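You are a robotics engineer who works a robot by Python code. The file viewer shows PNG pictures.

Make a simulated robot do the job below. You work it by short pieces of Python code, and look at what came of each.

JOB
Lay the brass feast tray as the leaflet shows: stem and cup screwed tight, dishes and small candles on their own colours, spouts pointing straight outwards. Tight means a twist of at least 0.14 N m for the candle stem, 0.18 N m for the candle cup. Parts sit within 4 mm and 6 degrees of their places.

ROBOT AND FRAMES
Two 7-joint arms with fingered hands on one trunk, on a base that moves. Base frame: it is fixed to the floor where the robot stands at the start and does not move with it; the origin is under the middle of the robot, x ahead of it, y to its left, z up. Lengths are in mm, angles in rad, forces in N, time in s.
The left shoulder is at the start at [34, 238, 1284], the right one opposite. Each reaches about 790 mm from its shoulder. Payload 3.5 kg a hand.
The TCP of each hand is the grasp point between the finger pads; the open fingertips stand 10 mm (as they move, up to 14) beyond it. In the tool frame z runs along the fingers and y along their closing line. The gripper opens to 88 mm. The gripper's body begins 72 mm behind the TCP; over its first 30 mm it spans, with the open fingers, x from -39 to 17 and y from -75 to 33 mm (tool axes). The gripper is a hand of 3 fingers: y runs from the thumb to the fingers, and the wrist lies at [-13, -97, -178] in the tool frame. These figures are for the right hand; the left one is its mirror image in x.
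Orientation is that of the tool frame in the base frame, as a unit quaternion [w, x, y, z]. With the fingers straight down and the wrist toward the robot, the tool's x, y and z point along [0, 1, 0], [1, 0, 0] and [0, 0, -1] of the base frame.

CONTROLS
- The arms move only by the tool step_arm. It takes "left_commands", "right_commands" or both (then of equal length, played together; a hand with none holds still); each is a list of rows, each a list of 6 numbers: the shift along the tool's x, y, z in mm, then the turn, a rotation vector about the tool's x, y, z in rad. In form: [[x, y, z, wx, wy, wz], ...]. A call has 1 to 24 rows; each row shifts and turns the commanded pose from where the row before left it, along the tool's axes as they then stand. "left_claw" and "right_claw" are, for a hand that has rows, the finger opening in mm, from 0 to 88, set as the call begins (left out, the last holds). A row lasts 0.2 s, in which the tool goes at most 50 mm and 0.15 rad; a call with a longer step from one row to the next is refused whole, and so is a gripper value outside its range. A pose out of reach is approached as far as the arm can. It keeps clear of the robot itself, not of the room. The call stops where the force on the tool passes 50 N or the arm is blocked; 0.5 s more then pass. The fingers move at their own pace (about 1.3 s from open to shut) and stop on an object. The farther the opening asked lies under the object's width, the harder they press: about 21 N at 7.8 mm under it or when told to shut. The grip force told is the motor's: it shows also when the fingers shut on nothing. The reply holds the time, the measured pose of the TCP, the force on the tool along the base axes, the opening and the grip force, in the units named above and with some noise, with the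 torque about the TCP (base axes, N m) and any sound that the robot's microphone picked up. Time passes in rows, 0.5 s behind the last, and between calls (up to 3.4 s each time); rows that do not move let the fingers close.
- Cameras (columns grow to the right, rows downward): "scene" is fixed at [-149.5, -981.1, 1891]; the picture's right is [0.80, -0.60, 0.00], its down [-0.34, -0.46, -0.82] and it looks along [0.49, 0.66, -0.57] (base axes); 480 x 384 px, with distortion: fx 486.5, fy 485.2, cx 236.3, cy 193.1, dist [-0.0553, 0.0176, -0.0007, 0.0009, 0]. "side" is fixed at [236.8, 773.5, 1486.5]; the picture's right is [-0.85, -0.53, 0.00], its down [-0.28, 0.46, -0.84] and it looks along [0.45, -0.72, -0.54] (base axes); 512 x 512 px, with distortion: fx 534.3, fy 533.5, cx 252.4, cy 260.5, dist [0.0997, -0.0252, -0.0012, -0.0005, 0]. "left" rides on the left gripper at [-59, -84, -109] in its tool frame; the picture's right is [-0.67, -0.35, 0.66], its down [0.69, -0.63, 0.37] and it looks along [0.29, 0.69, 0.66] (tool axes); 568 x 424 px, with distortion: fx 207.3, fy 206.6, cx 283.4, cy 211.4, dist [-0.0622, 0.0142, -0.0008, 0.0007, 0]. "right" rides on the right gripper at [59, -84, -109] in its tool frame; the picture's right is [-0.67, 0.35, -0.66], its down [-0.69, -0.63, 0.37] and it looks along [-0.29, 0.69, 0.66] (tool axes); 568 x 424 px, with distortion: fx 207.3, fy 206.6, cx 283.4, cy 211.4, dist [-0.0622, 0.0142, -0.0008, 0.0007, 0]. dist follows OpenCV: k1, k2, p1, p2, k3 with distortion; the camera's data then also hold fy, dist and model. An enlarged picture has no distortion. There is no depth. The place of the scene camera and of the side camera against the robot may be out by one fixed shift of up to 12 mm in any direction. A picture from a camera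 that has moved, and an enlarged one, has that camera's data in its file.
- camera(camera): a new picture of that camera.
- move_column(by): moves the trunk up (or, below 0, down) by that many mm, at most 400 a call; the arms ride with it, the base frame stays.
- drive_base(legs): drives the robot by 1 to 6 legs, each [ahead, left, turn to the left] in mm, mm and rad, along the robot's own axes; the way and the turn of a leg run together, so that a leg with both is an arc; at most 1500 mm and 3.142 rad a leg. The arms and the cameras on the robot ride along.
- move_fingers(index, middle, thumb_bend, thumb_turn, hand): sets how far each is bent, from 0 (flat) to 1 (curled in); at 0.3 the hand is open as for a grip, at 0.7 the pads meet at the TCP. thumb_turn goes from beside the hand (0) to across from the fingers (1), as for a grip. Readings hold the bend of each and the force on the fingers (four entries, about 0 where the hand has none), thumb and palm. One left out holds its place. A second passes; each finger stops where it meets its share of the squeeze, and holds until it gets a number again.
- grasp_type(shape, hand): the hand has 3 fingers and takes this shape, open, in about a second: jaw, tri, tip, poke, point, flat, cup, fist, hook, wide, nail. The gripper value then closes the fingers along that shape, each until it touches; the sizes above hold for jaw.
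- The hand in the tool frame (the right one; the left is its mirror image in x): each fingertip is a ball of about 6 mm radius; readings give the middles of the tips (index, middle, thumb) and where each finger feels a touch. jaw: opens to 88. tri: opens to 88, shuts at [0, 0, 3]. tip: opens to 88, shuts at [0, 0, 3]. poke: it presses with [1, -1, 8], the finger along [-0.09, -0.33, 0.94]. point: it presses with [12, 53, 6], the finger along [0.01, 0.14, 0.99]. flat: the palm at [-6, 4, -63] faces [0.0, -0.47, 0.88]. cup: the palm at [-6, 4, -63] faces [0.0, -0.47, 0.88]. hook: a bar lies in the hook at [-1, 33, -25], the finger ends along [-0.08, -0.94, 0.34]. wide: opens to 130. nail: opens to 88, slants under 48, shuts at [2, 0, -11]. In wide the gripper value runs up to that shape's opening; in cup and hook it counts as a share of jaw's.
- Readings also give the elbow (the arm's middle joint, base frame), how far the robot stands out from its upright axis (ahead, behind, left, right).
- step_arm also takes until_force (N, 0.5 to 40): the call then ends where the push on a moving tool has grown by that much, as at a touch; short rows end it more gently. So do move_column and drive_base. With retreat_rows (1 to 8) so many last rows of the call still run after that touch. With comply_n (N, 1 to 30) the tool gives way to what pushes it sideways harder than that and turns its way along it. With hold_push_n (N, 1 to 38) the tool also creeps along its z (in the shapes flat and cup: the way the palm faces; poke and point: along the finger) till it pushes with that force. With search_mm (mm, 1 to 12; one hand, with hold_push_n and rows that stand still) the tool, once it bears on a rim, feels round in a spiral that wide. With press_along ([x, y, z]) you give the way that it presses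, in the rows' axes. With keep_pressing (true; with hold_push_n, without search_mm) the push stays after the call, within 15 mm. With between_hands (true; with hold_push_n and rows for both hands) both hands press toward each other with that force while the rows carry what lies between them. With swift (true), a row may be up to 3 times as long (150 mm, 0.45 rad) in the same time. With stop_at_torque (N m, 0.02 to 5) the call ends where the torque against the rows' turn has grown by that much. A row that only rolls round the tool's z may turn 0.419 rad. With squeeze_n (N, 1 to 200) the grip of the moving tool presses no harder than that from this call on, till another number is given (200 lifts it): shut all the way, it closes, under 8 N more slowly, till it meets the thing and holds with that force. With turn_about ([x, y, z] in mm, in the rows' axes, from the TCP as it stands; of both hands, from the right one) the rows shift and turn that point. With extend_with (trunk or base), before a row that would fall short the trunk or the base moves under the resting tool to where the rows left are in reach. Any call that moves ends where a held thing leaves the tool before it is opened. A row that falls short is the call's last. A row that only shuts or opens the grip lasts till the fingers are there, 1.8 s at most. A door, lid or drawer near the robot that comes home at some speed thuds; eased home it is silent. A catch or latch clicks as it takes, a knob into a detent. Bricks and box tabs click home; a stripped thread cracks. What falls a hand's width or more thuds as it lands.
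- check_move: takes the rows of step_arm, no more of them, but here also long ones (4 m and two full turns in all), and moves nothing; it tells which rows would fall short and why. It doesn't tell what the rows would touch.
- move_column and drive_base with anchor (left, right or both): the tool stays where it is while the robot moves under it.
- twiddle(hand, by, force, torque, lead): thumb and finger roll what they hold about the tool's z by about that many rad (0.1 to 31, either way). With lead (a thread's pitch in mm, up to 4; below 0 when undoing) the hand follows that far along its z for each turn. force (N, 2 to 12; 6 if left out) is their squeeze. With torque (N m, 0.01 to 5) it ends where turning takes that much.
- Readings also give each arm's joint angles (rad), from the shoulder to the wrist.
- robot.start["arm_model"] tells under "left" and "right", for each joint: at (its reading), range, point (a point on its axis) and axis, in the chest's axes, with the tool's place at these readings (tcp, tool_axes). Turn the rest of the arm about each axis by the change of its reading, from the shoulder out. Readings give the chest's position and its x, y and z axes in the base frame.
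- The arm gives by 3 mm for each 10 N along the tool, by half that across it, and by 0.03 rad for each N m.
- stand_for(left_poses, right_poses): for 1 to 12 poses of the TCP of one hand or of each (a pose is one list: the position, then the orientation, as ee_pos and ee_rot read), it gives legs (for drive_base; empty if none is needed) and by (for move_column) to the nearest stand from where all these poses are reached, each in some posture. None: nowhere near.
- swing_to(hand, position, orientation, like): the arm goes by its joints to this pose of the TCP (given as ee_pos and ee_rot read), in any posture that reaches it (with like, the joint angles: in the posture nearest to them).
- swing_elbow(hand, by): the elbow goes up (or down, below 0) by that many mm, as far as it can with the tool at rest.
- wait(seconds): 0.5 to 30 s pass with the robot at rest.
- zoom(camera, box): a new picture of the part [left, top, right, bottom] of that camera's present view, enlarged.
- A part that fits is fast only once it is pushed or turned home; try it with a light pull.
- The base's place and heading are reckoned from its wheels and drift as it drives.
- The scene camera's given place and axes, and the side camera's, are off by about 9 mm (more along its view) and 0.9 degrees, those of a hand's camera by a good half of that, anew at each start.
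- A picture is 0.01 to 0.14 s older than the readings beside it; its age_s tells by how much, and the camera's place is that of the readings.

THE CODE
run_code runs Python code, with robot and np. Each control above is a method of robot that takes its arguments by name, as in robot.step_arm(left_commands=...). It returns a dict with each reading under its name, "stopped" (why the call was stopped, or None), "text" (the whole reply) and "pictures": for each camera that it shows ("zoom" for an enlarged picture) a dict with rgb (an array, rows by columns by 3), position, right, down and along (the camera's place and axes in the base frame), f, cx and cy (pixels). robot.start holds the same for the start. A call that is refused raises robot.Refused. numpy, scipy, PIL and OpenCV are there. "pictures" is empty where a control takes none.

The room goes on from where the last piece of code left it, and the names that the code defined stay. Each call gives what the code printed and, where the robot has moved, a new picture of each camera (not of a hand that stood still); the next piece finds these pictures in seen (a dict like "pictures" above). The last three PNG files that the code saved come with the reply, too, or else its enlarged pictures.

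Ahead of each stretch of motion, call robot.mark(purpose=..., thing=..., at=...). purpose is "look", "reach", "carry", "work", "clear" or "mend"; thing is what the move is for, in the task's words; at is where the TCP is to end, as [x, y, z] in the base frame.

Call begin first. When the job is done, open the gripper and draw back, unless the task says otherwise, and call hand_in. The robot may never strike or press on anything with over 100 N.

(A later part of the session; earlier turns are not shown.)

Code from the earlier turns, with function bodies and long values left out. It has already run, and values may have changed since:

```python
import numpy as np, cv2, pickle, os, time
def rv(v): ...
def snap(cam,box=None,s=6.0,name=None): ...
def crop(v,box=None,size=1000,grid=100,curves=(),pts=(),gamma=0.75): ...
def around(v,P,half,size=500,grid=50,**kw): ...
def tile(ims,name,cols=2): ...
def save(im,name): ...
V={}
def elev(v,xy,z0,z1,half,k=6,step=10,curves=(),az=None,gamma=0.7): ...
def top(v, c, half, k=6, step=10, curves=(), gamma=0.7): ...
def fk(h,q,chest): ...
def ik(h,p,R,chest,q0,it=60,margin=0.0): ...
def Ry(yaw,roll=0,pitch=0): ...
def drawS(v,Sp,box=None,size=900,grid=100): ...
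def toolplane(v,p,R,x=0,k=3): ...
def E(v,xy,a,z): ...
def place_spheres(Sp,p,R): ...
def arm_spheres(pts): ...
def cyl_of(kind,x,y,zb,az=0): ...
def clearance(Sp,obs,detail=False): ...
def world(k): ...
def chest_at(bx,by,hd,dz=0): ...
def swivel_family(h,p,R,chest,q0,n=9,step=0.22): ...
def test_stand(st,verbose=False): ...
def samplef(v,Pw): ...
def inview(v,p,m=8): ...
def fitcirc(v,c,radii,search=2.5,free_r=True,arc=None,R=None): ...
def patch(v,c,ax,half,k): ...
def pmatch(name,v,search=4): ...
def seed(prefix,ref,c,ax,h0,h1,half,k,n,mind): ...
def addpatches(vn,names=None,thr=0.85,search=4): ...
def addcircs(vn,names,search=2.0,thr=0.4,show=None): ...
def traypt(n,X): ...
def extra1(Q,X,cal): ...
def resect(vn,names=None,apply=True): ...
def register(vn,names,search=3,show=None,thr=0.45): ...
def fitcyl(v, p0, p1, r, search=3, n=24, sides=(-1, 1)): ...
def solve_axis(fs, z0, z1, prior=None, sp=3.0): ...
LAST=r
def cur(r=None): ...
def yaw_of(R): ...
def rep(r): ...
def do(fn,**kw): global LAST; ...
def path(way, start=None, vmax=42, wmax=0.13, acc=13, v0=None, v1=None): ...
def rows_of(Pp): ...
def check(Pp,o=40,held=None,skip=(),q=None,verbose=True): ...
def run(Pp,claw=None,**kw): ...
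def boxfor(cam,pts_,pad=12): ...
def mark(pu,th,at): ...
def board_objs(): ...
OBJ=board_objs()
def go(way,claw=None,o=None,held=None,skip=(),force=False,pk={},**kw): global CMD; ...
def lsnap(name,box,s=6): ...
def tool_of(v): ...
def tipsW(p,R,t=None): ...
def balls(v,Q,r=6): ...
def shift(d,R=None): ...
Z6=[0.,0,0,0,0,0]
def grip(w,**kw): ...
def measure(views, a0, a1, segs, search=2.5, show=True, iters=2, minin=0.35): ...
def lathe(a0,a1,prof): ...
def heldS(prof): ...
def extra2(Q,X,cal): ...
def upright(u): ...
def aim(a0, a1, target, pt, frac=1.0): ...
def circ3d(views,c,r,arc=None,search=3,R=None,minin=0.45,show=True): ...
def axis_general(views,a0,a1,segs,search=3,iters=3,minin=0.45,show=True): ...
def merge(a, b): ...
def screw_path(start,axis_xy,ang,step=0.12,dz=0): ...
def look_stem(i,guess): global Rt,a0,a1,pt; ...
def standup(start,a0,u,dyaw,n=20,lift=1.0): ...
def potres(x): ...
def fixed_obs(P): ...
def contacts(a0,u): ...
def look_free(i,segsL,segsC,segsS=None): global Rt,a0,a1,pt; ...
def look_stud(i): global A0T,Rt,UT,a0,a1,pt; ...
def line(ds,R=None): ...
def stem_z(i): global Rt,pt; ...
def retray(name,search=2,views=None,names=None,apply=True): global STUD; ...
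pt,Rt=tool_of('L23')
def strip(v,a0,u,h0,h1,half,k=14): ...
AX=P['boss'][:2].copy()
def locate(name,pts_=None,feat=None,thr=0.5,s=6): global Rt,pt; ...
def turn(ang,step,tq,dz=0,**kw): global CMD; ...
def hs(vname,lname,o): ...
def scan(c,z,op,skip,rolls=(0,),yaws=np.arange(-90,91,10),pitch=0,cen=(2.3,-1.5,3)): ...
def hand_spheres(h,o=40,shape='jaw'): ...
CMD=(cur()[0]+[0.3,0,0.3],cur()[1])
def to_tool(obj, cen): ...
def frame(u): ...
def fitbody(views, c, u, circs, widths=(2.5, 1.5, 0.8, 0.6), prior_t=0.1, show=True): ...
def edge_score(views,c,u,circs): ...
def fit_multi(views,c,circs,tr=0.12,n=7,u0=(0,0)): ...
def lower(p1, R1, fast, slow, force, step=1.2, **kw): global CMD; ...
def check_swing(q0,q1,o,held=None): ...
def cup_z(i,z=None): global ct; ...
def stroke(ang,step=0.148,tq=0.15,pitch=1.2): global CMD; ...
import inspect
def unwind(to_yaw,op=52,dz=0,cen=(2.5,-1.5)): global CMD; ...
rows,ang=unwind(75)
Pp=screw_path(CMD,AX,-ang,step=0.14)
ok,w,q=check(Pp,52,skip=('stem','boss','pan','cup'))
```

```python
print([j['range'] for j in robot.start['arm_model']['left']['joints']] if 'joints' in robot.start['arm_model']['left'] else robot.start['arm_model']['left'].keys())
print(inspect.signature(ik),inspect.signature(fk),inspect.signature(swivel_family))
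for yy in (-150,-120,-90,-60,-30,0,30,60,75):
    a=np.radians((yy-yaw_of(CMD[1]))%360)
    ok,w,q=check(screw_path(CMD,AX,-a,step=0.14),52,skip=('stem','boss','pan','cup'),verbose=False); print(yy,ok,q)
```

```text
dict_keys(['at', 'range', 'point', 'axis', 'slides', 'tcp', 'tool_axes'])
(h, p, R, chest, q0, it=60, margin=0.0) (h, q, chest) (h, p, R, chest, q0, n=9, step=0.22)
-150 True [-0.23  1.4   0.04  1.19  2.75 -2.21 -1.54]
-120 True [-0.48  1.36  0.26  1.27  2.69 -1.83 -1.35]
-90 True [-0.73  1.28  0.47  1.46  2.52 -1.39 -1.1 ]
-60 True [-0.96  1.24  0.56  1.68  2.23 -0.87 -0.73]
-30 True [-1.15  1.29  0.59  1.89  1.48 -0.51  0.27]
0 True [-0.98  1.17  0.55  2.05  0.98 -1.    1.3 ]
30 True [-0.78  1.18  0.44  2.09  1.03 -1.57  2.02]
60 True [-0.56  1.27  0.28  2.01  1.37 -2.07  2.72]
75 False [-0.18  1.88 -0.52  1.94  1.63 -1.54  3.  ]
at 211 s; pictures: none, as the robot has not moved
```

```python
def unwind(to_yaw,op=56,step=0.36):
    global CMD
    y0=yaw_of(CMD[1]); ang=np.radians((to_yaw-y0)%360); n=int(np.ceil(ang/step))
    prof=np.r_[0.5,np.ones(n-1),0.5]; prof*=ang/prof.sum()
    rows=[Z6,Z6]+[[0,0,0,0,0,-float(a)] for a in prof]
    axt=(np.r_[AX,CMD[0][2]]-CMD[0])@CMD[1]
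    r=do('step_arm',left_commands=rows,left_claw=op,turn_about=[float(axt[0]),float(axt[1]),0.0])
    Rn=CMD[1]@rv(np.array([0,0,-ang])); CMD=(CMD[0]+CMD[1]@axt-Rn@axt,Rn)
    if r['stopped']: CMD=cur()
    print(axt,CMD[0],yaw_of(CMD[1])); return r
mark('work','candle cup',[685,319,975.8])
r=unwind(60)
cup_z(39)
```

```text
t 215.5 stop: None | p [688.5 322.2 975.2] yaw 60.1 zaxis [   3.87   -1.03 -999.99] | F [-0.7, 0.6, -0.4] T [0.0, 0.02, 0.0] | open 57.7 grip 0.0 [0.0, 0.0, 0.1, 0.0, 0.0, 0.0]
   tips [[-5.3, 33.9, 4.5], [9.9, 34.1, 4.3], [-0.8, -34.9, 3.4]] elbow [413.6, 433.0, 1127.4] q [-0.428, 0.956, 0.419, 2.032, 1.297, -2.363, 2.595] chest [106.1, 50.8, 1277.9]
   !! left joints allow a turn about the tool's z of: [5.934, -0.175]
[ 2.78 -1.07  0.  ] [689.62 321.14 975.81] 60.000000000000036
L39 n,med,max,dp: 8 0.16 0.4 [ 0.28 -0.2   0.64] [-1.04 -0.14 -0.98] ['ringP', 'ringB', 'ringY', 'ringS1', 'ringW', 'sockR2', 'sockR3', 'sockG1']
   tool [690.07 321.81 976.08] z [   3.29   -3.49 -999.99] read-tool [-1.57  0.39 -0.88] cmd-tool [-0.45 -0.67 -0.26]
   circ [np.float64(11.45), np.float64(15.1)] [686.69 321.68 984.59] [('L39', 0.05, 0.67), ('S39', 0.02, 0.74), ('C39', 0.5, 0.34)]
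cup bottom over pan floor 2.092608361491557 xy [0.01 0.07] axis in tool [ 2.82 -1.82 -8.53]
at 216 s; pictures: scene, left, side, a.png
```

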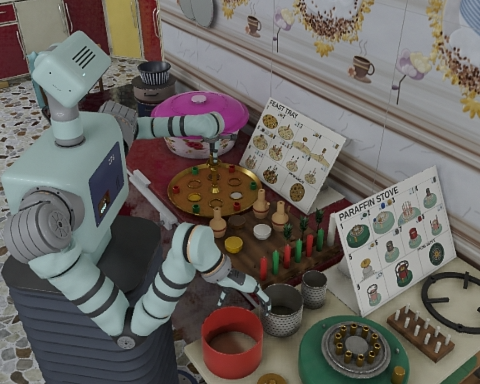

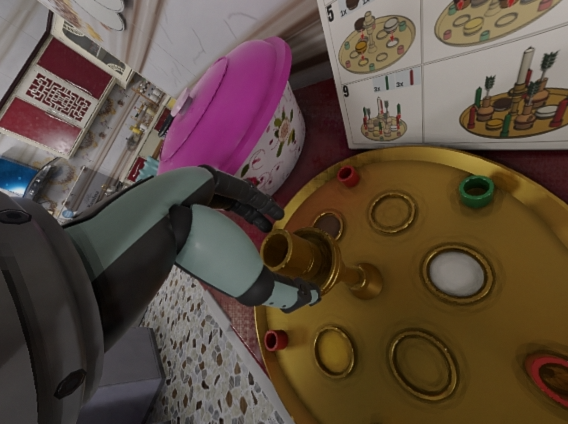

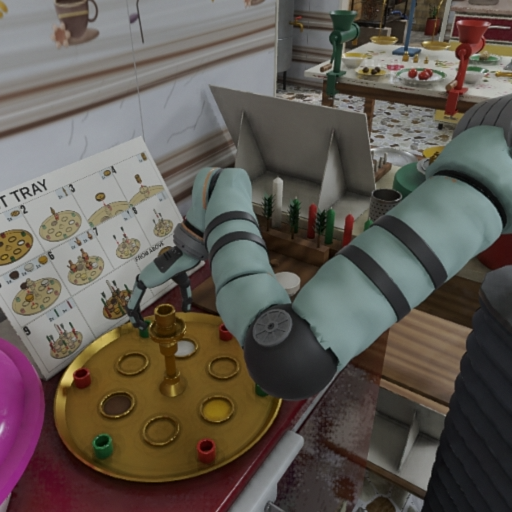

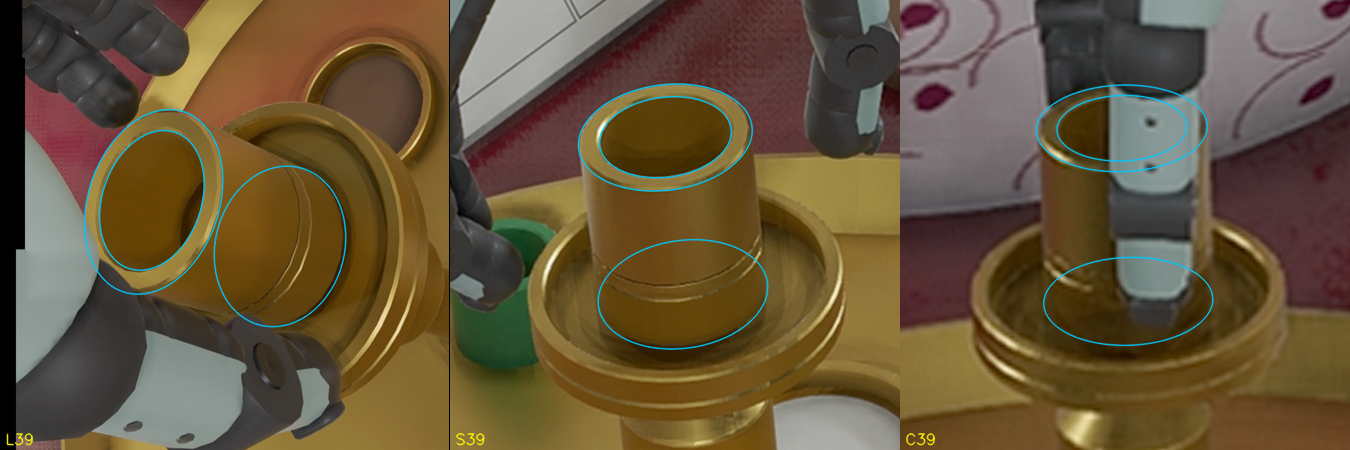

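```python
mark('work','candle cup',[686,324,975])
r=grip(0,squeeze_n=15)
locate('L39b')
print('axis in tool',(np.r_[AX,984.6]-pt)@Rt)
r=stroke(3.85,step=0.148,tq=0.12,pitch=1.1)
cup_z(40)
```

```text
t 217.4 stop: None | p [691.6 322.  975. ] yaw 59.9 zaxis [    1.41    -2.45 -1000.  ] | F [1.4, 0.5, 0.5] T [0.04, 0.0, 0.0] | open 19.9 grip 10.8 [5.0, 4.7, 0.1, 0.1, 8.0, 0.0]
   tips [[-4.9, 13.2, 4.1], [8.3, 14.7, 4.7], [0.4, -21.0, 1.9]] elbow [413.6, 433.0, 1127.4] q [-0.428, 0.956, 0.419, 2.032, 1.297, -2.363, 2.594] chest [105.4, 50.1, 1276.3]
    left_mean force: [0.25, 0.35, 0.07]
    left_touch: [[-4.5, 9.3, 3.6], [8.3, 10.8, 4.1], [1.1, -16.7, 1.6]]
   !! left joints allow a turn about the tool's z of: [5.934, -0.175]
L39b n,med,max,dp: 8 0.22 0.6 [-0.72  0.67  0.53] [-0.21 -0.76 -0.14] ['ringP', 'ringB', 'ringY', 'ringS1', 'ringW', 'sockR2', 'sockR3', 'sockG1']
   tool [690.76 322.35 975.96] z [    2.63    -1.71 -1000.  ] read-tool [ 0.84 -0.35 -0.96] cmd-tool [-1.14 -1.21 -0.15]
axis in tool [ 3.13 -2.69 -8.65]
rows 27 ik True {'hand': (118.5, 'pot', 'row26', 122), 'arm': (148.3, 'pot', 'row21', 0), 'held': (999,)} end elbow [ 505.49  409.1  1213.29] q [-0.17  1.37  0.05  1.2   2.75 -2.4  -1.53]
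t 220.7 stop: None | p [684.5 316.7 975.3] yaw -54.1 zaxis [   5.04   -2.57 -999.98] | F [-1.8, -0.4, -0.4] T [-0.03, -0.02, 0.01] | open 17.9 grip 10.5 [8.0, 7.6, 0.0, 0.1, 14.2, 0.0]
   tips [[-5.0, 12.7, 2.7], [10.2, 15.2, 3.1], [-1.1, -20.1, 2.6]] elbow [362.5, 484.9, 1196.2] q [-0.826, 1.035, 0.668, 1.758, 1.97, -1.075, -0.426] chest [105.2, 50.1, 1275.9]
    left_touch: [[-2.3, 9.4, 2.8], [9.3, 11.5, 4.4], [-0.7, -15.9, 3.0]]
   !! left joints allow a turn about the tool's z of: [3.84, -2.094]
t 223.8 stop: None | p [681.5 325.7 975.6] yaw -160.5 zaxis [   4.42   -0.67 -999.99] | F [-2.0, 3.3, -0.8] T [0.01, 0.04, 0.08] | open 17.4 grip 15.2 [9.4, 7.8, 0.0, 0.1, 15.2, 0.0]
   tips [[-5.1, 12.0, 2.3], [8.6, 15.0, 3.9], [-1.1, -20.1, 2.6]] elbow [500.5, 411.4, 1211.4] q [-0.199, 1.353, 0.105, 1.222, 2.747, -2.419, -1.506] chest [107.4, 52.9, 1276.1]
    left_touch: [[-3.3, 9.9, 3.0], [7.8, 11.8, 4.2], [0.0, -16.1, 3.7]]
   !! left joints allow a turn about the tool's z of: [2.094, -4.014]
   err [-1.61  2.    0.31] [-0.68 -4.42  2.2 ]
turned 3.8455521714288237
L40 n,med,max,dp: 9 0.27 0.6 [ 0.67 -0.93  0.02] [-0.33  1.57  2.04] ['ringP', 'ringB', 'ringS2', 'ringY', 'ringW', 'sockG3', 'sockR3', 'sockG2', 'sockR1']
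   tool [682.65 324.91 976.14] z [    2.26    -0.02 -1000.  ] read-tool [-1.15  0.79 -0.54] cmd-tool [ 0.46 -1.21 -0.85]
   circ [np.float64(11.45), np.float64(15.1)] [686.8  321.37 983.99] [('L40', 0.1, 0.53), ('S40', 0.1, 0.59), ('C40', 0.54, 0.45)]
cup bottom over pan floor 1.489395391617336 xy [ 0.12 -0.24] axis in tool [ 4.74 -2.74 -7.84]
at 224 s; pictures: scene, left, side, a.png
```

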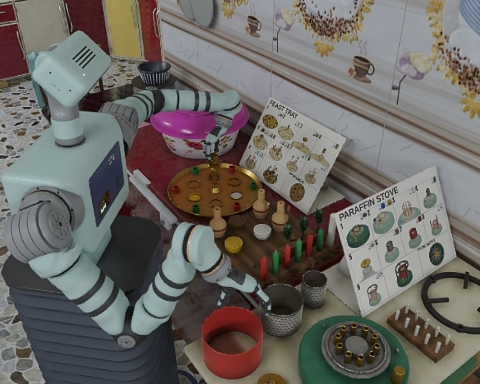

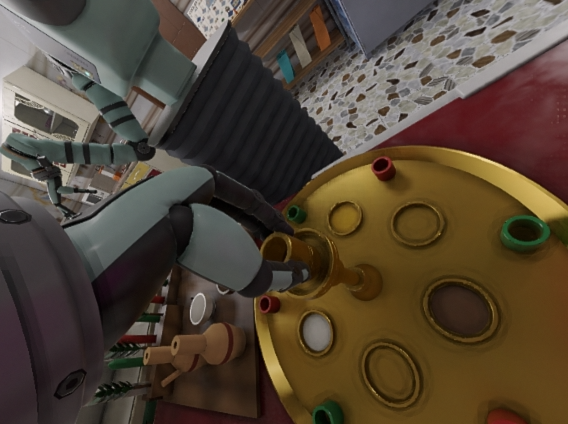

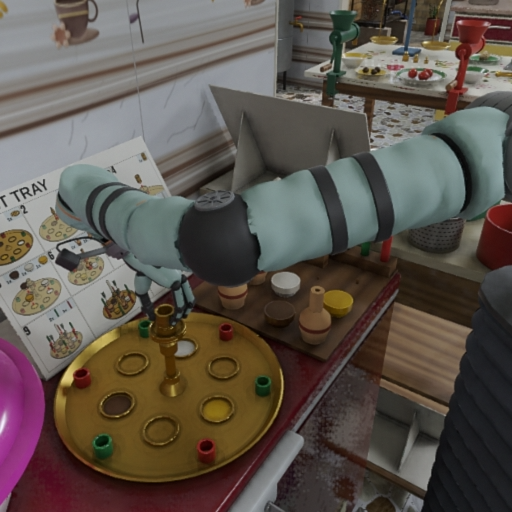

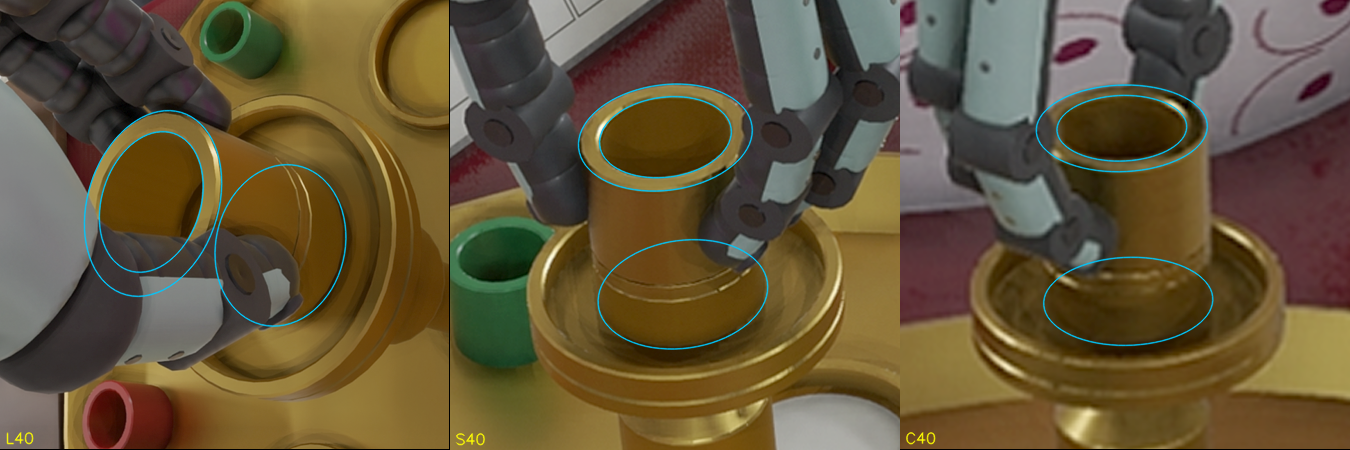

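```python
def tq(n=8):
    T=[];F=[]
    for _ in range(n):
        r=robot.camera(camera='scene'); T.append(r['left_wrist_torque']); F.append(r['left_ft_force'])
    print('T',np.mean(T,0),np.std(T,0),'F',np.mean(F,0)); return np.mean(T,0),np.mean(F,0)
try: tq()
except Exception as e: print(e, robot.camera(camera='scene').keys())
```

```text
'left_wrist_torque' dict_keys(['stopped', 'text', 'taken', 'pictures'])
at 224 s; pictures: none, as the robot has not moved
```

```python
r=do('wait',seconds=0.5)
print(r['text'][:900])
```

```text
t 224.3 stop: None | p [681.5 325.7 975.6] yaw -160.5 zaxis [   3.27   -2.31 -999.99] | F [-1.3, 4.1, -0.8] T [0.03, 0.02, 0.04] | open 17.4 grip 15.0 [9.3, 7.7, 0.0, 0.1, 15.0, 0.1]
   tips [[-5.1, 12.0, 2.3], [8.6, 15.0, 3.9], [-1.1, -20.1, 2.6]] elbow [500.5, 411.4, 1211.4] q [-0.199, 1.354, 0.103, 1.22, 2.751, -2.421, -1.506] chest [107.5, 53.1, 1276.1]
    left_mean force: [-1.0, 4.2, -0.04]
    left_touch: [[-3.0, 10.3, 2.8], [7.7, 12.3, 4.2], [0.3, -16.1, 2.7]]
time_s: 224.3
left_ee_pos: [681.5, 325.7, 975.6]
left_ee_rot: [0.0, 0.817, -0.577, 0.002]
left_ft_force: [-1.3, 4.1, -0.8]
left_mean force: [-1.0, 4.2, -0.04]
left_wrist_torque: [0.03, 0.02, 0.04]
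left_opening: 17.4
left_gripper_force: 15.0
left_shape: jaw
left_bend: [0.65, 0.61, 0.58, 1.0]
left_finger forces: [9.3, 7.7, 0.0, 0.1, 15.0, 0.1]
left_fingertips: [[-5.1, 12.0, 2.3], [8.6, 15.0, 3.9], [-1.1, -20.1, 2.6]]
left_touch: [[-3.0, 10.3, 2.8], [7.7, 12.3, 4.2], [0.3, -16.1, 2.7]]
left_joint angles: [-0.199, 1.354, 0.103, 1.22, 2.751, -2.421, -1.506]
left_elbow: [500.5, 411.4, 1211.4]
right_ee_pos: [295.8, -395.4, 1079.6]
right_ee_rot: [-0.001, 0.921, 0.389, -0.001]
right_ft_force: [-0.4, 0.0, -0.3]
right_mean force: [0.14, -0.04, 0.16]
right_wrist_torque: [0.02, -0.02, 0.01]
right_opening: 87.5
right_gripper_force: 0.1
right_shape: jaw
right_bend: [0.3, 0.3, 0.3, 0.97]
right_finger fo
at 224 s; pictures: scene, side
```

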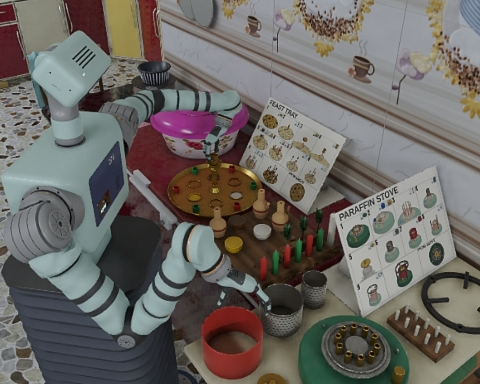

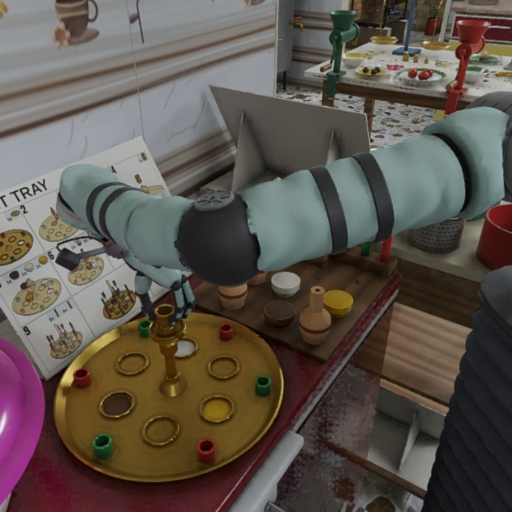

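```python
mark('work','candle cup',[690,321,975.5])
r=unwind(60)
cup_z(41); retray('T41')
```

```text
t 230.0 stop: None | p [690.2 321.3 975.8] yaw 60.1 zaxis [   6.83    2.32 -999.97] | F [-0.5, 1.2, 0.3] T [0.0, -0.04, -0.01] | open 54.9 grip 0.0 [0.0, 0.0, 0.1, 0.1, 0.0, 0.1]
   tips [[-4.8, 33.7, 3.4], [9.2, 33.6, 2.4], [0.5, -34.4, 1.2]] elbow [412.6, 430.6, 1125.3] q [-0.419, 0.939, 0.421, 2.032, 1.285, -2.377, 2.59] chest [106.3, 50.8, 1276.0]
   !! left joints allow a turn about the tool's z of: [5.934, -0.175]
[ 3.16 -2.68  0.  ] [690.76 322.35 975.29] 60.00000000000001
L41 n,med,max,dp: 8 0.19 0.5 [-0.3   0.36 -0.42] [-1.56  0.16 -1.12] ['ringP', 'ringB', 'ringY', 'ringS1', 'ringW', 'sockR2', 'sockR3', 'sockG1']
   tool [690.26 321.76 975.83] z [   5.38    1.31 -999.98] read-tool [-0.06 -0.46 -0.03] cmd-tool [ 0.5   0.59 -0.55]
   circ [np.float64(11.45), np.float64(15.1)] [686.67 321.67 984.02] [('L41', 0.06, 0.68), ('S41', 0.02, 0.65), ('C41', 0.52, 0.33)]
cup bottom over pan floor 1.5203836974941396 xy [-0.01  0.06] axis in tool [ 3.02 -1.84 -8.21]
tray moved [ 0.04 -0.01] -0.00 deg n 3 res 0.03 centre [686.74 321.61 842.44]
at 230 s; pictures: scene, left, side, a.png
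```

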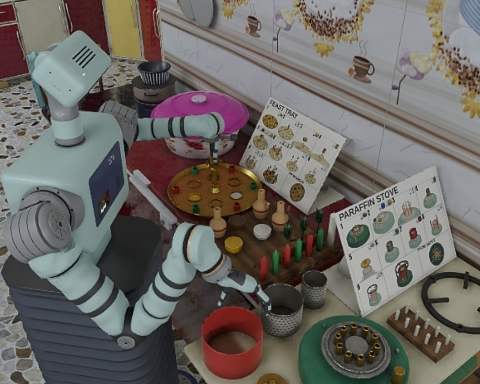

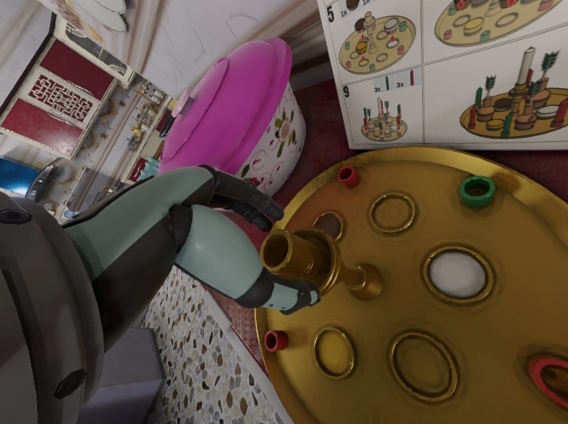

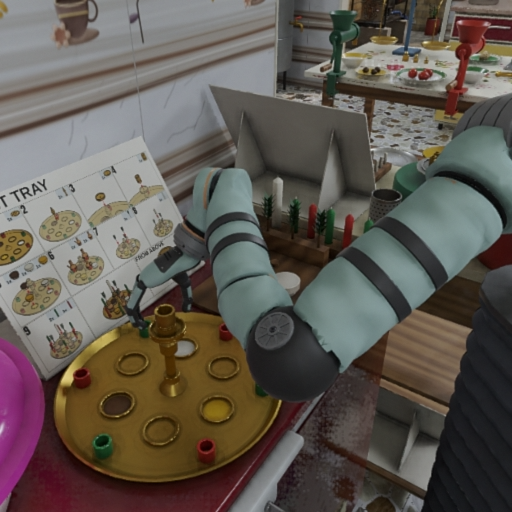

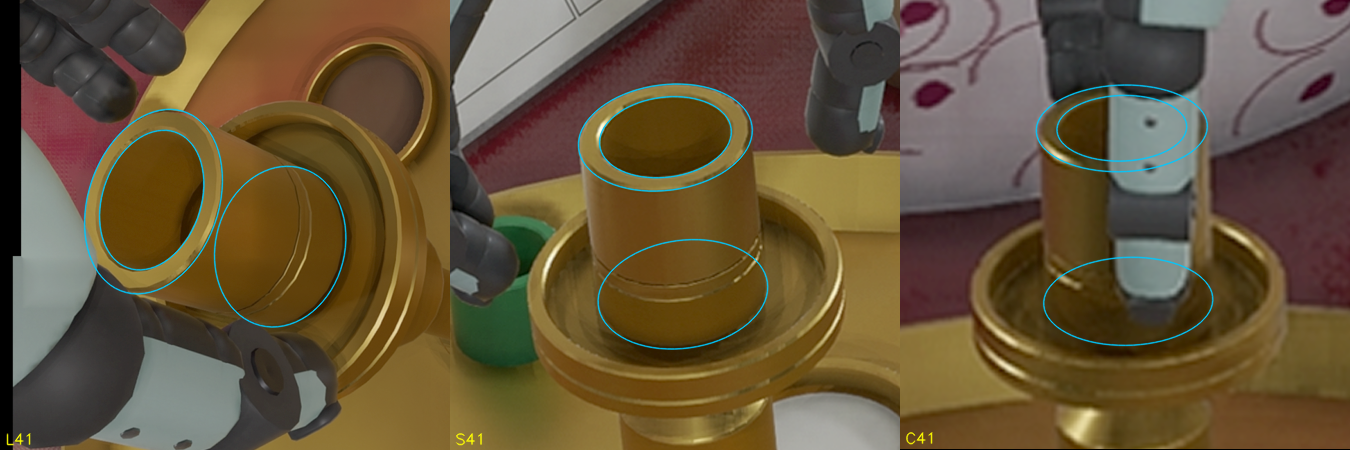

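```python
mark('work','candle cup',[683,324,975])
r=grip(0,squeeze_n=15)
locate('L41b')
print('axis in tool',(np.r_[AX,984.0]-pt)@Rt)
r=stroke(3.8,step=0.14,tq=0.12,pitch=1.0)
cup_z(42)
```

```text
t 232.1 stop: None | p [690.2 321.  975.6] yaw 60.1 zaxis [   6.83    2.32 -999.97] | F [-0.1, 0.2, 0.8] T [-0.03, 0.01, -0.01] | open 22.4 grip 14.9 [8.0, 5.3, 0.1, 0.1, 13.0, 0.0]
   tips [[-5.3, 14.2, 2.8], [9.7, 16.6, 3.1], [-0.5, -19.0, 2.4]] elbow [412.6, 430.6, 1125.3] q [-0.419, 0.939, 0.421, 2.032, 1.283, -2.375, 2.588] chest [106.3, 50.7, 1276.0]
    left_mean force: [0.1, -0.02, 0.06]
    left_touch: [[-3.1, 10.7, 2.8], [7.8, 13.0, 3.2], [0.1, -16.3, 2.3]]
   !! left joints allow a turn about the tool's z of: [5.934, -0.175]
L41b n,med,max,dp: 8 0.2 0.5 [-0.4   0.28 -0.43] [-1.12  0.28 -1.52] ['ringP', 'ringB', 'ringY', 'ringS1', 'ringW', 'sockR2', 'sockR3', 'sockG1']
   tool [690.2  321.43 975.71] z [   5.06    1.66 -999.99] read-tool [-0.   -0.43 -0.11] cmd-tool [ 0.56  0.92 -0.42]
axis in tool [ 3.11 -1.57 -8.31]
rows 28 ik True {'hand': (117.7, 'pot', 'row27', 122), 'arm': (147.4, 'pot', 'row22', 0), 'held': (999,)} end elbow [ 504.5   411.34 1212.52] q [-0.18  1.36  0.07  1.19  2.75 -2.37 -1.51]
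t 235.4 stop: None | p [684.3 316.9 975.3] yaw -48.5 zaxis [   3.29   -3.03 -999.99] | F [-1.2, -0.2, -0.6] T [-0.03, 0.03, 0.03] | open 20.6 grip 10.4 [8.0, 5.3, 0.1, 0.1, 14.1, 0.0]
   tips [[-5.3, 14.2, 2.8], [9.7, 16.6, 3.1], [-0.4, -18.9, 2.3]] elbow [357.8, 485.9, 1200.2] q [-0.85, 1.03, 0.668, 1.791, 1.885, -1.009, -0.318] chest [107.3, 51.3, 1276.4]
    left_touch: [[-3.9, 10.7, 3.1], [8.8, 13.0, 3.1], [0.0, -15.7, 1.4]]
   !! left joints allow a turn about the tool's z of: [4.014, -2.094]
t 238.8 stop: None | p [683.3 323.5 975.7] yaw -158.0 zaxis [   4.98   -3.35 -999.98] | F [-2.2, 2.7, -0.2] T [-0.02, 0.0, 0.04] | open 20.6 grip 15.2 [8.6, 6.1, 0.1, 0.0, 14.0, 0.1]
   tips [[-5.3, 14.2, 2.8], [8.7, 15.7, 3.2], [-0.6, -18.8, 1.8]] elbow [502.1, 409.9, 1207.4] q [-0.199, 1.347, 0.113, 1.211, 2.745, -2.4, -1.491] chest [105.8, 52.7, 1276.1]
    left_touch: [[-4.0, 11.5, 3.0], [8.9, 11.5, 2.8], [0.0, -16.4, 1.5]]
   !! left joints allow a turn about the tool's z of: [2.094, -4.014]
   err [-0.71 -0.4   0.59] [-3.34 -4.98 -4.54]
turned 3.8061653513921954
L42 n,med,max,dp: 9 0.25 0.6 [ 0.15  0.14 -0.09] [1.68 0.78 1.34] ['ringP', 'ringB', 'ringS2', 'ringY', 'ringW', 'sockG3', 'sockR3', 'sockG2', 'sockR1']
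   tool [684.1  323.77 975.9 ] z [   4.12   -1.49 -999.99] read-tool [-0.8  -0.27 -0.2 ] cmd-tool [-0.09  0.14 -0.8 ]
   circ [np.float64(11.45), np.float64(15.1)] [686.82 321.45 983.39] [('L42', 0.08, 0.59), ('S42', 0.1, 0.78), ('C42', 0.4, 0.44)]
cup bottom over pan floor 0.8869640846422726 xy [ 0.14 -0.15] axis in tool [ 3.19 -1.68 -7.47]
at 239 s; pictures: scene, left, side, a.png
```

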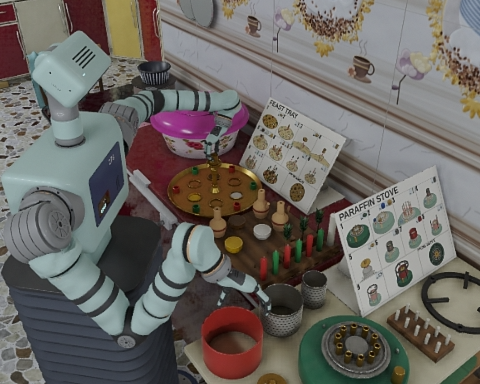

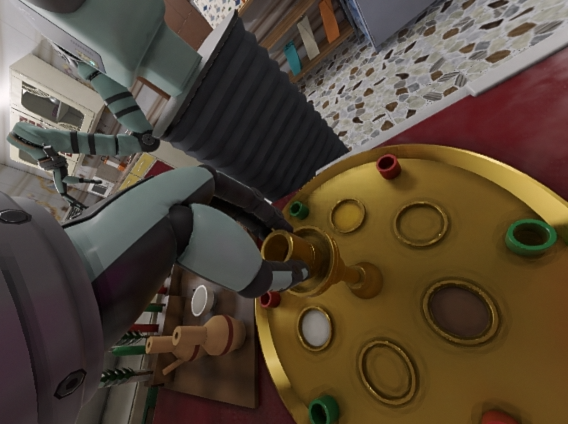

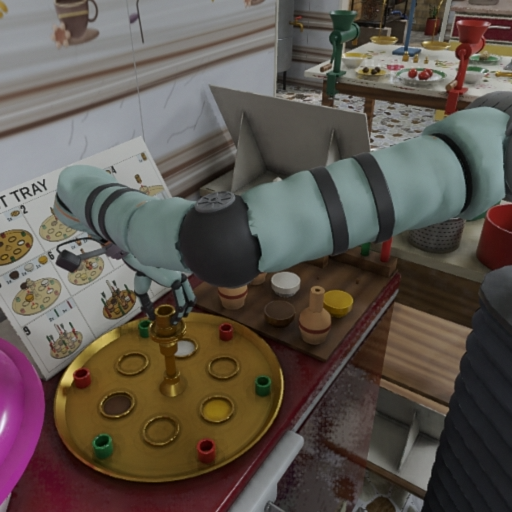

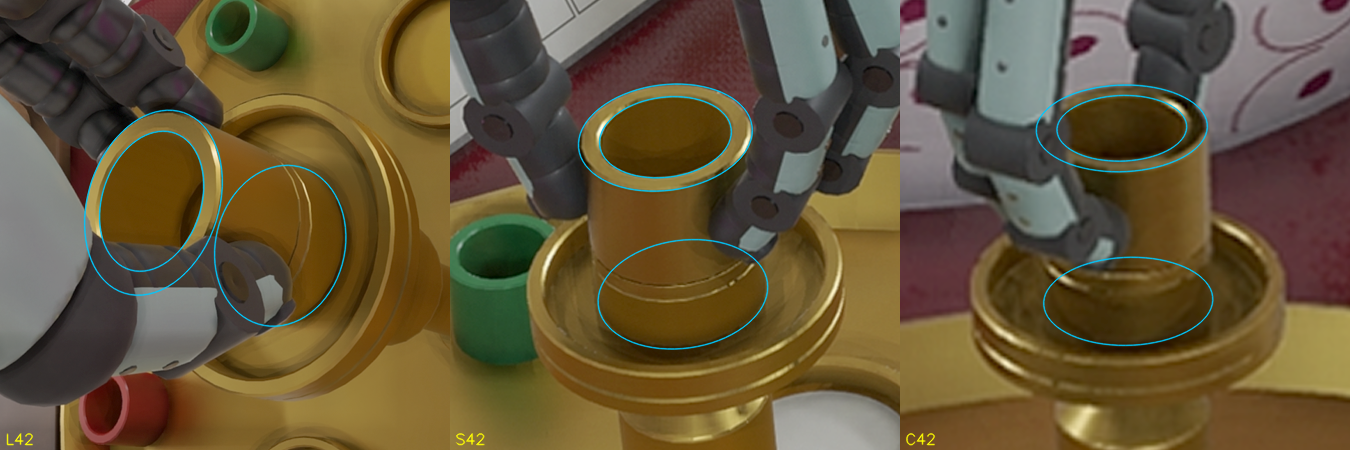

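```python
mark('work','candle cup',[690,321,975])
r=unwind(60)
locate('L43'); print('axis in tool',(np.r_[AX,983.4]-pt)@Rt); retray('T43')
a=(np.r_[AX,983.4]-pt)@Rt
if abs(a[0]-2.8)<0.9 and abs(a[1]+1.7)<1.2:
    r=grip(0,squeeze_n=15)
    locate('L43b'); print('axis in tool',(np.r_[AX,983.4]-pt)@Rt)
    mark('work','candle cup',[683,324,974.6])
    r=stroke(3.8,step=0.09,tq=0.11,pitch=1.0)
    cup_z(44)
```

```text
t 243.1 stop: None | p [690.4 319.6 975.7] yaw 60.1 zaxis [   9.66   -2.58 -999.95] | F [0.8, 0.5, -0.9] T [-0.04, 0.03, -0.01] | open 56.2 grip 0.1 [0.0, 0.1, 0.1, 0.0, 0.0, 0.1]
   tips [[-5.0, 34.6, 2.5], [8.8, 32.0, 3.0], [0.3, -34.4, 2.7]] elbow [411.5, 423.0, 1113.0] q [-0.401, 0.906, 0.438, 2.037, 1.276, -2.405, 2.574] chest [107.0, 49.0, 1276.5]
   !! left joints allow a turn about the tool's z of: [5.934, -0.175]
[ 3.14 -1.61  0.  ] [690.2  321.43 975.11] 60.00000000000001
L43 n,med,max,dp: 8 0.27 0.5 [0.33 0.73 0.54] [-1.85  0.83 -1.15] ['ringP', 'ringB', 'ringY', 'ringS1', 'ringW', 'sockR2', 'sockR3', 'sockG1']
   tool [690.35 320.46 976.09] z [   7.8    -4.05 -999.96] read-tool [ 0.05 -0.86 -0.39] cmd-tool [-0.15  0.97 -0.98]
axis in tool [ 3.69 -0.83 -7.35]
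tray moved [ 0.03 -0.01] 0.00 deg n 3 res 0.03 centre [686.77 321.59 842.44]
t 245.0 stop: None | p [690.8 319.7 975.6] yaw 59.9 zaxis [   6.31    0.37 -999.98] | F [0.2, 0.3, -0.7] T [0.02, -0.01, -0.04] | open 21.5 grip 10.7 [6.1, 5.0, 0.1, 0.0, 11.1, 0.0]
   tips [[-5.1, 14.4, 2.4], [10.1, 17.2, 4.0], [0.9, -18.9, 1.9]] elbow [411.5, 423.0, 1113.0] q [-0.398, 0.908, 0.436, 2.035, 1.276, -2.407, 2.573] chest [107.0, 49.1, 1276.5]
    left_mean force: [0.22, -0.04, 0.21]
    left_touch: [[-4.2, 10.8, 3.0], [8.4, 12.4, 4.1], [0.0, -15.1, 2.1]]
   !! left joints allow a turn about the tool's z of: [5.934, -0.175]
L43b n,med,max,dp: 8 0.24 0.5 [0.02 0.11 0.38] [-1.29  0.78 -1.11] ['ringP', 'ringB', 'ringY', 'ringS1', 'ringW', 'sockR2', 'sockR3', 'sockG1']
   tool [690.78 320.66 976.12] z [   5.12    0.27 -999.99] read-tool [ 0.02 -0.96 -0.52] cmd-tool [-0.58  0.76 -1.02]
axis in tool [ 3.99 -1.23 -7.3 ]
rows 43 ik True {'hand': (117.5, 'pot', 'row41', 123), 'arm': (147.5, 'pot', 'row33', 0), 'held': (999,)} end elbow [ 503.72  410.43 1210.59] q [-0.19  1.35  0.09  1.19  2.75 -2.4  -1.5 ]
t 249.9 stop: None | p [682.3 317.2 975.3] yaw -51.5 zaxis [   8.21    0.75 -999.97] | F [1.3, -1.1, -0.1] T [0.01, 0.0, 0.03] | open 21.7 grip 10.5 [6.0, 5.6, 0.0, 0.0, 9.9, 0.0]
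   tips [[-5.1, 14.4, 2.4], [10.0, 17.4, 2.6], [0.9, -18.9, 1.9]] elbow [358.9, 483.9, 1192.3] q [-0.824, 1.007, 0.677, 1.782, 1.913, -1.068, -0.367] chest [106.9, 50.6, 1276.5]
    left_touch: [[-2.4, 11.1, 3.7], [9.7, 12.9, 3.3], [0.1, -14.7, 2.4]]
   !! left joints allow a turn about the tool's z of: [4.014, -2.094]
t 254.4 stop: None | p [683.  325.4 974.3] yaw -157.3 zaxis [    0.56    -2.77 -1000.  ] | F [0.6, 1.5, 1.0] T [0.01, -0.03, 0.06] | open 20.7 grip 10.3 [5.1, 4.4, 0.1, 0.1, 10.0, 0.1]
   tips [[-4.1, 13.6, 3.1], [8.8, 15.8, 4.8], [-0.9, -19.4, 3.2]] elbow [499.0, 413.1, 1207.0] q [-0.209, 1.34, 0.127, 1.21, 2.747, -2.405, -1.482] chest [107.3, 50.6, 1276.5]
    left_touch: [[-2.9, 10.9, 3.3], [8.3, 12.1, 3.8], [0.2, -15.9, 2.2]]
   !! left joints allow a turn about the tool's z of: [2.094, -4.014]
   err [-1.01  0.54 -1.22] [-2.77 -0.55  8.22]
turned 3.7895489594078167
L44 n,med,max,dp: 9 0.24 0.7 [-0.37 -0.02  0.86] [ 0.29 -0.27  4.81] ['ringP', 'ringB', 'ringS2', 'ringY', 'ringW', 'sockG3', 'sockR3', 'sockG2', 'sockR1']
   tool [683.3  325.11 975.88] z [    1.01    -2.03 -1000.  ] read-tool [-0.3   0.29 -1.58] cmd-tool [ 0.71 -0.25 -0.36]
   circ [np.float64(11.45), np.float64(15.1)] [686.83 321.42 982.8 ] [('L44', 0.12, 0.57), ('S44', 0.12, 0.74), ('C44', 0.63, 0.42)]
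cup bottom over pan floor 0.296050335076643 xy [ 0.14 -0.19] axis in tool [ 4.79 -1.8  -6.9 ]
at 254 s; pictures: scene, side, a.png
```

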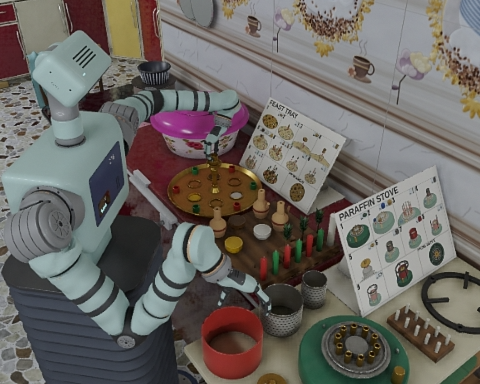

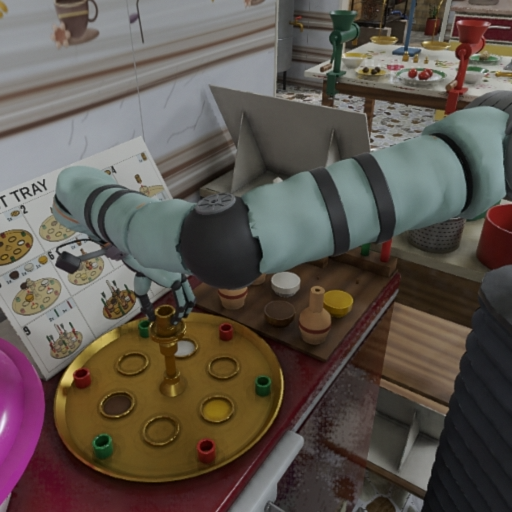

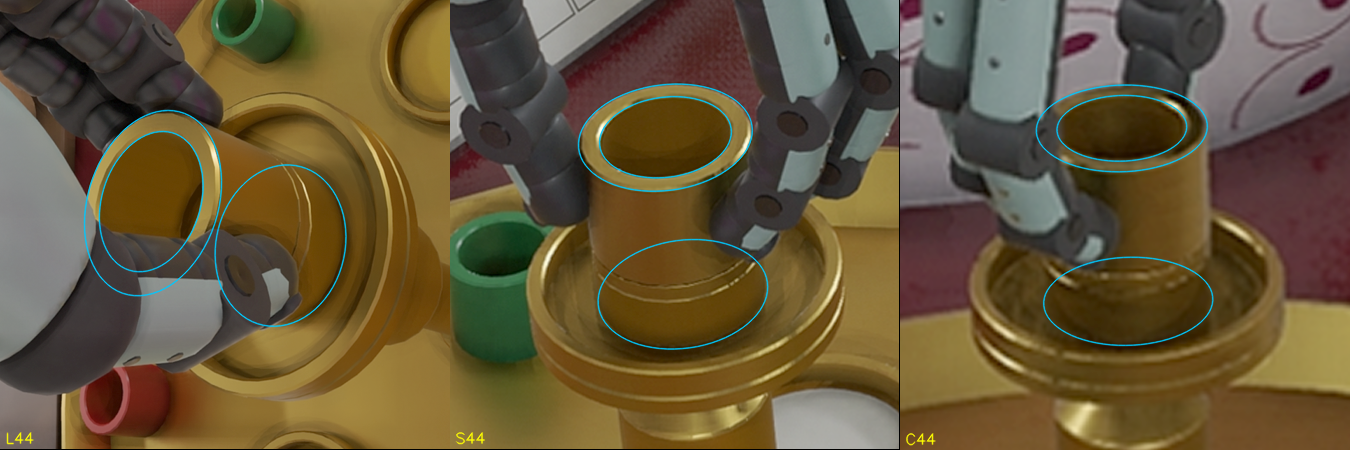

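```python
mark('work','candle cup',[689.5,321.5,974])
# end the wind-back with the cup axis at tool (2.6,-1.6), 1.2 mm lower
y0=yaw_of(CMD[1]); ang=np.radians((60-y0)%360); n=int(np.ceil(ang/0.36)); prof=np.r_[0.5,np.ones(n-1),0.5]; prof*=ang/prof.sum()
R1=CMD[1]@rv(np.array([0,0,-ang])); cen=np.array([2.6,-1.6,0.])
axw=np.r_[AX+[0.0,0.6],CMD[0][2]-0.8]          # +0.6: the tool lands a little short in y at this yaw
d=(axw-(CMD[0]+CMD[1]@cen))@CMD[1]
rows=[Z6,[float(d[0]),float(d[1]),float(d[2]),0,0,0]]+[[0,0,0,0,0,-float(a)] for a in prof]
print(d)
r=do('step_arm',left_commands=rows,left_claw=56,turn_about=[2.6,-1.6,0.0])
CMD=(axw-R1@cen,R1)
locate('L45'); print('axis in tool',(np.r_[AX,982.8]-pt)@Rt); retray('T45')
```

```text
[0.87 0.14 0.8 ]
t 258.7 stop: None | p [689.  322.7 974.4] yaw 60.1 zaxis [   7.73   -2.06 -999.97] | F [0.2, -0.4, 0.5] T [-0.02, -0.02, -0.01] | open 54.5 grip 0.0 [0.0, 0.0, 0.0, 0.0, 0.0, 0.0]
   tips [[-5.1, 34.2, 2.8], [8.5, 33.8, 2.8], [-0.3, -35.2, 2.3]] elbow [402.6, 428.5, 1107.5] q [-0.405, 0.894, 0.447, 2.04, 1.264, -2.403, 2.562] chest [107.6, 50.0, 1276.8]
   !! left joints allow a turn about the tool's z of: [5.934, -0.175]
L45 n,med,max,dp: 8 0.23 0.5 [-0.1   0.58  0.56] [-1.68 -0.38 -0.56] ['ringP', 'ringB', 'ringY', 'ringS1', 'ringW', 'sockR2', 'sockR3', 'sockG1']
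   tool [689.17 322.47 975.26] z [   8.62   -3.6  -999.96] read-tool [-0.17  0.23 -0.86] cmd-tool [ 0.56 -0.18 -0.54]
axis in tool [ 1.65 -1.99 -7.56]
tray moved [-0.04 -0.02] -0.01 deg n 4 res 0.08 centre [686.72 321.58 842.44]
at 259 s; pictures: scene, left, side, 1304_zoom.png, 1305_zoom.png, 1306_zoom.png
```

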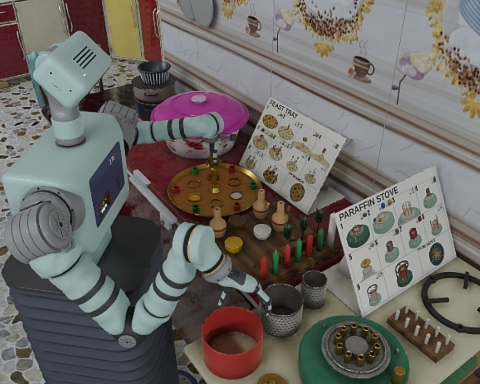

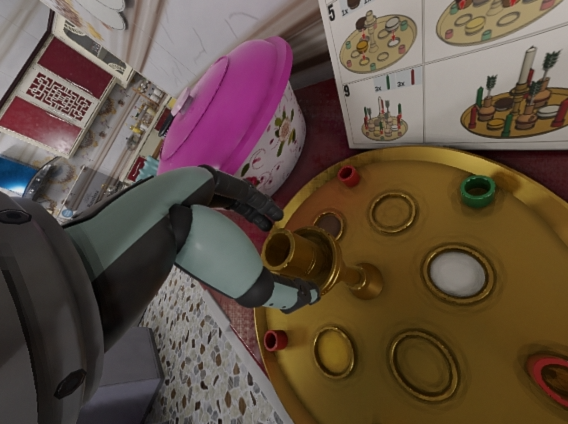

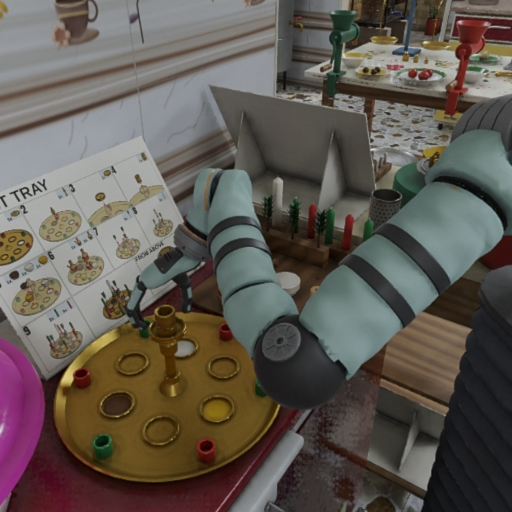

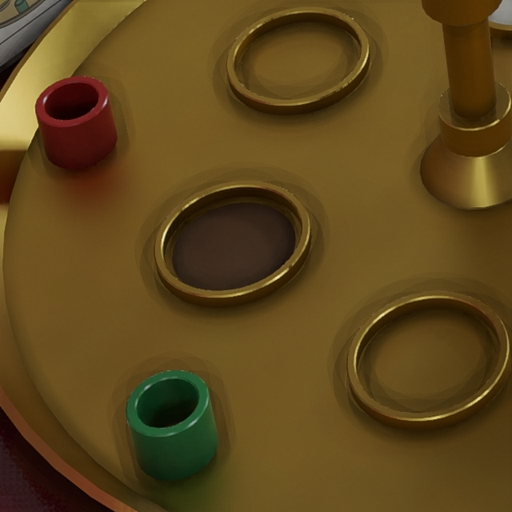

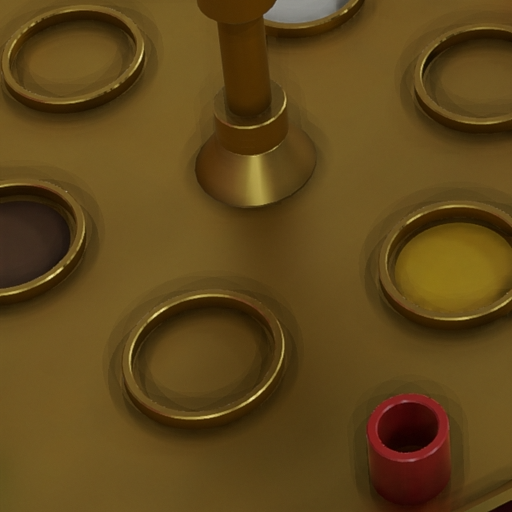

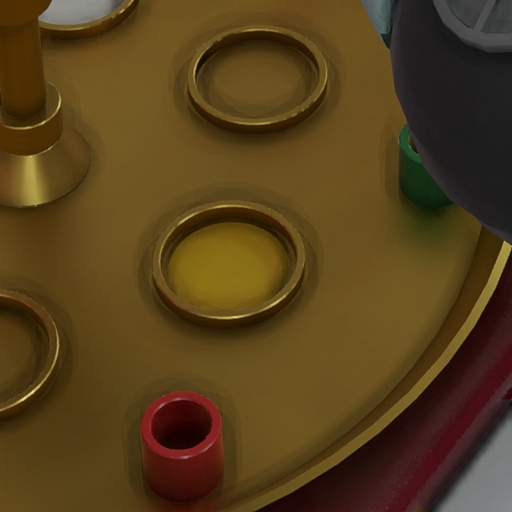

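```python
r=grip(0,squeeze_n=20)
locate('L45b'); print('axis in tool',(np.r_[AX,982.8]-pt)@Rt)
mark('work','candle cup',[686,317,974.8])
r=turn(3.4,0.07,0.10,dz=-0.4)
cup_z(46)
```

```text
t 261.0 stop: None | p [688.7 322.2 973.9] yaw 59.9 zaxis [   6.31    0.37 -999.98] | F [-1.0, -1.7, -0.7] T [-0.02, 0.01, 0.01] | open 21.2 grip 19.3 [10.0, 4.7, 0.0, 0.0, 17.7, 0.0]
   tips [[-6.3, 15.5, 3.7], [9.5, 15.5, 3.5], [-0.7, -19.0, 1.2]] elbow [402.6, 428.5, 1107.5] q [-0.403, 0.894, 0.445, 2.039, 1.264, -2.403, 2.559] chest [107.2, 49.8, 1276.6]
    left_mean force: [-0.1, -0.35, 0.1]
    left_touch: [[-3.5, 11.8, 2.9], [8.2, 12.4, 2.7], [0.3, -15.6, 2.0]]
   !! left joints allow a turn about the tool's z of: [5.934, -0.175]
L45b n,med,max,dp: 8 0.23 0.5 [-0.32 -0.08  0.43] [-0.9  -0.33 -0.34] ['ringP', 'ringB', 'ringY', 'ringS1', 'ringW', 'sockR2', 'sockR3', 'sockG1']
   tool [688.69 322.17 974.83] z [   5.14   -1.13 -999.99] read-tool [ 0.01  0.03 -0.93] cmd-tool [ 1.05  0.13 -0.11]
axis in tool [ 1.41 -1.48 -7.98]
rows 49 ik True {'hand': (119.3, 'pot', 'row49', 124), 'arm': (146.1, 'pot', 'row42', 0), 'held': (999,)} end elbow [ 484.18  426.64 1204.94] q [-0.31  1.31  0.25  1.21  2.69 -2.15 -1.34]
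t 264.9 stop: None | p [687.2 319.7 973.8] yaw -7.7 zaxis [   1.7     4.14 -999.99] | F [-1.8, -3.7, 0.5] T [0.0, 0.0, 0.07] | open 20.0 grip 20.5 [13.8, 7.6, 0.0, 0.0, 19.9, 0.0]
   tips [[-4.5, 14.4, 3.2], [9.5, 15.5, 3.5], [1.2, -18.9, 2.1]] elbow [341.4, 482.1, 1183.3] q [-0.836, 0.951, 0.635, 2.035, 1.133, -1.107, 0.888] chest [106.4, 49.2, 1276.2]
    left_touch: [[-3.1, 13.0, 3.2], [7.7, 13.0, 2.7], [1.9, -15.8, 2.1]]
   !! left joints allow a turn about the tool's z of: [4.712, -1.396]
t 268.7 stop: None | p [684.8 319.4 972.9] yaw -75.3 zaxis [   6.46   -3.2  -999.97] | F [-3.6, -2.3, 0.9] T [-0.03, 0.05, 0.07] | open 20.1 grip 18.9 [15.3, 8.0, 0.0, 0.0, 18.7, 0.1]
   tips [[-4.5, 14.4, 3.2], [10.1, 16.0, 3.1], [2.1, -18.9, 1.5]] elbow [388.0, 471.9, 1187.4] q [-0.698, 1.07, 0.641, 1.576, 2.246, -1.389, -0.782] chest [106.2, 50.1, 1276.9]
    left_touch: [[-2.9, 13.2, 3.3], [7.8, 13.0, 3.3], [2.3, -14.8, 2.3]]
   !! left joints allow a turn about the tool's z of: [3.491, -2.443]
t 272.3 stop: None | p [685.3 322.7 975.3] yaw -135.2 zaxis [   5.54   -2.31 -999.98] | F [-1.1, 0.3, 0.4] T [0.01, 0.0, 0.04] | open 20.1 grip 20.3 [13.8, 8.5, 0.0, 0.0, 18.4, 0.0]
   tips [[-4.1, 16.2, 2.8], [10.1, 16.0, 3.1], [1.3, -19.6, 1.9]] elbow [481.4, 426.7, 1204.0] q [-0.328, 1.292, 0.283, 1.227, 2.681, -2.176, -1.328] chest [106.7, 51.0, 1276.7]
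    left_touch: [[-3.5, 13.8, 3.9], [7.7, 12.8, 3.3], [1.0, -15.0, 1.0]]
   !! left joints allow a turn about the tool's z of: [2.443, -3.491]
   err [-0.34  0.99  0.98] [-2.29 -5.55 -6.5 ]
turned 3.4042594856976804
L46 n,med,max,dp: 8 0.25 0.4 [-1.34 -0.26 -0.12] [ 1.46 -0.49  1.31] ['ringP', 'ringB', 'ringS2', 'ringY', 'ringW', 'sockR3', 'sockG2', 'sockG1']
   tool [684.56 322.6  974.9 ] z [   6.02   -0.37 -999.98] read-tool [0.74 0.1  0.4 ] cmd-tool [ 1.09 -0.9  -0.58]
   circ [np.float64(11.45), np.float64(15.1)] [686.85 321.51 982.25] [('L46', 0.07, 0.66), ('S46', 0.1, 0.67), ('C46', 0.44, 0.27)]
cup bottom over pan floor -0.24501819593001528 xy [ 0.17 -0.09] axis in tool [ 2.42 -0.88 -7.34]
at 272 s; pictures: scene, left, side, a.png
```

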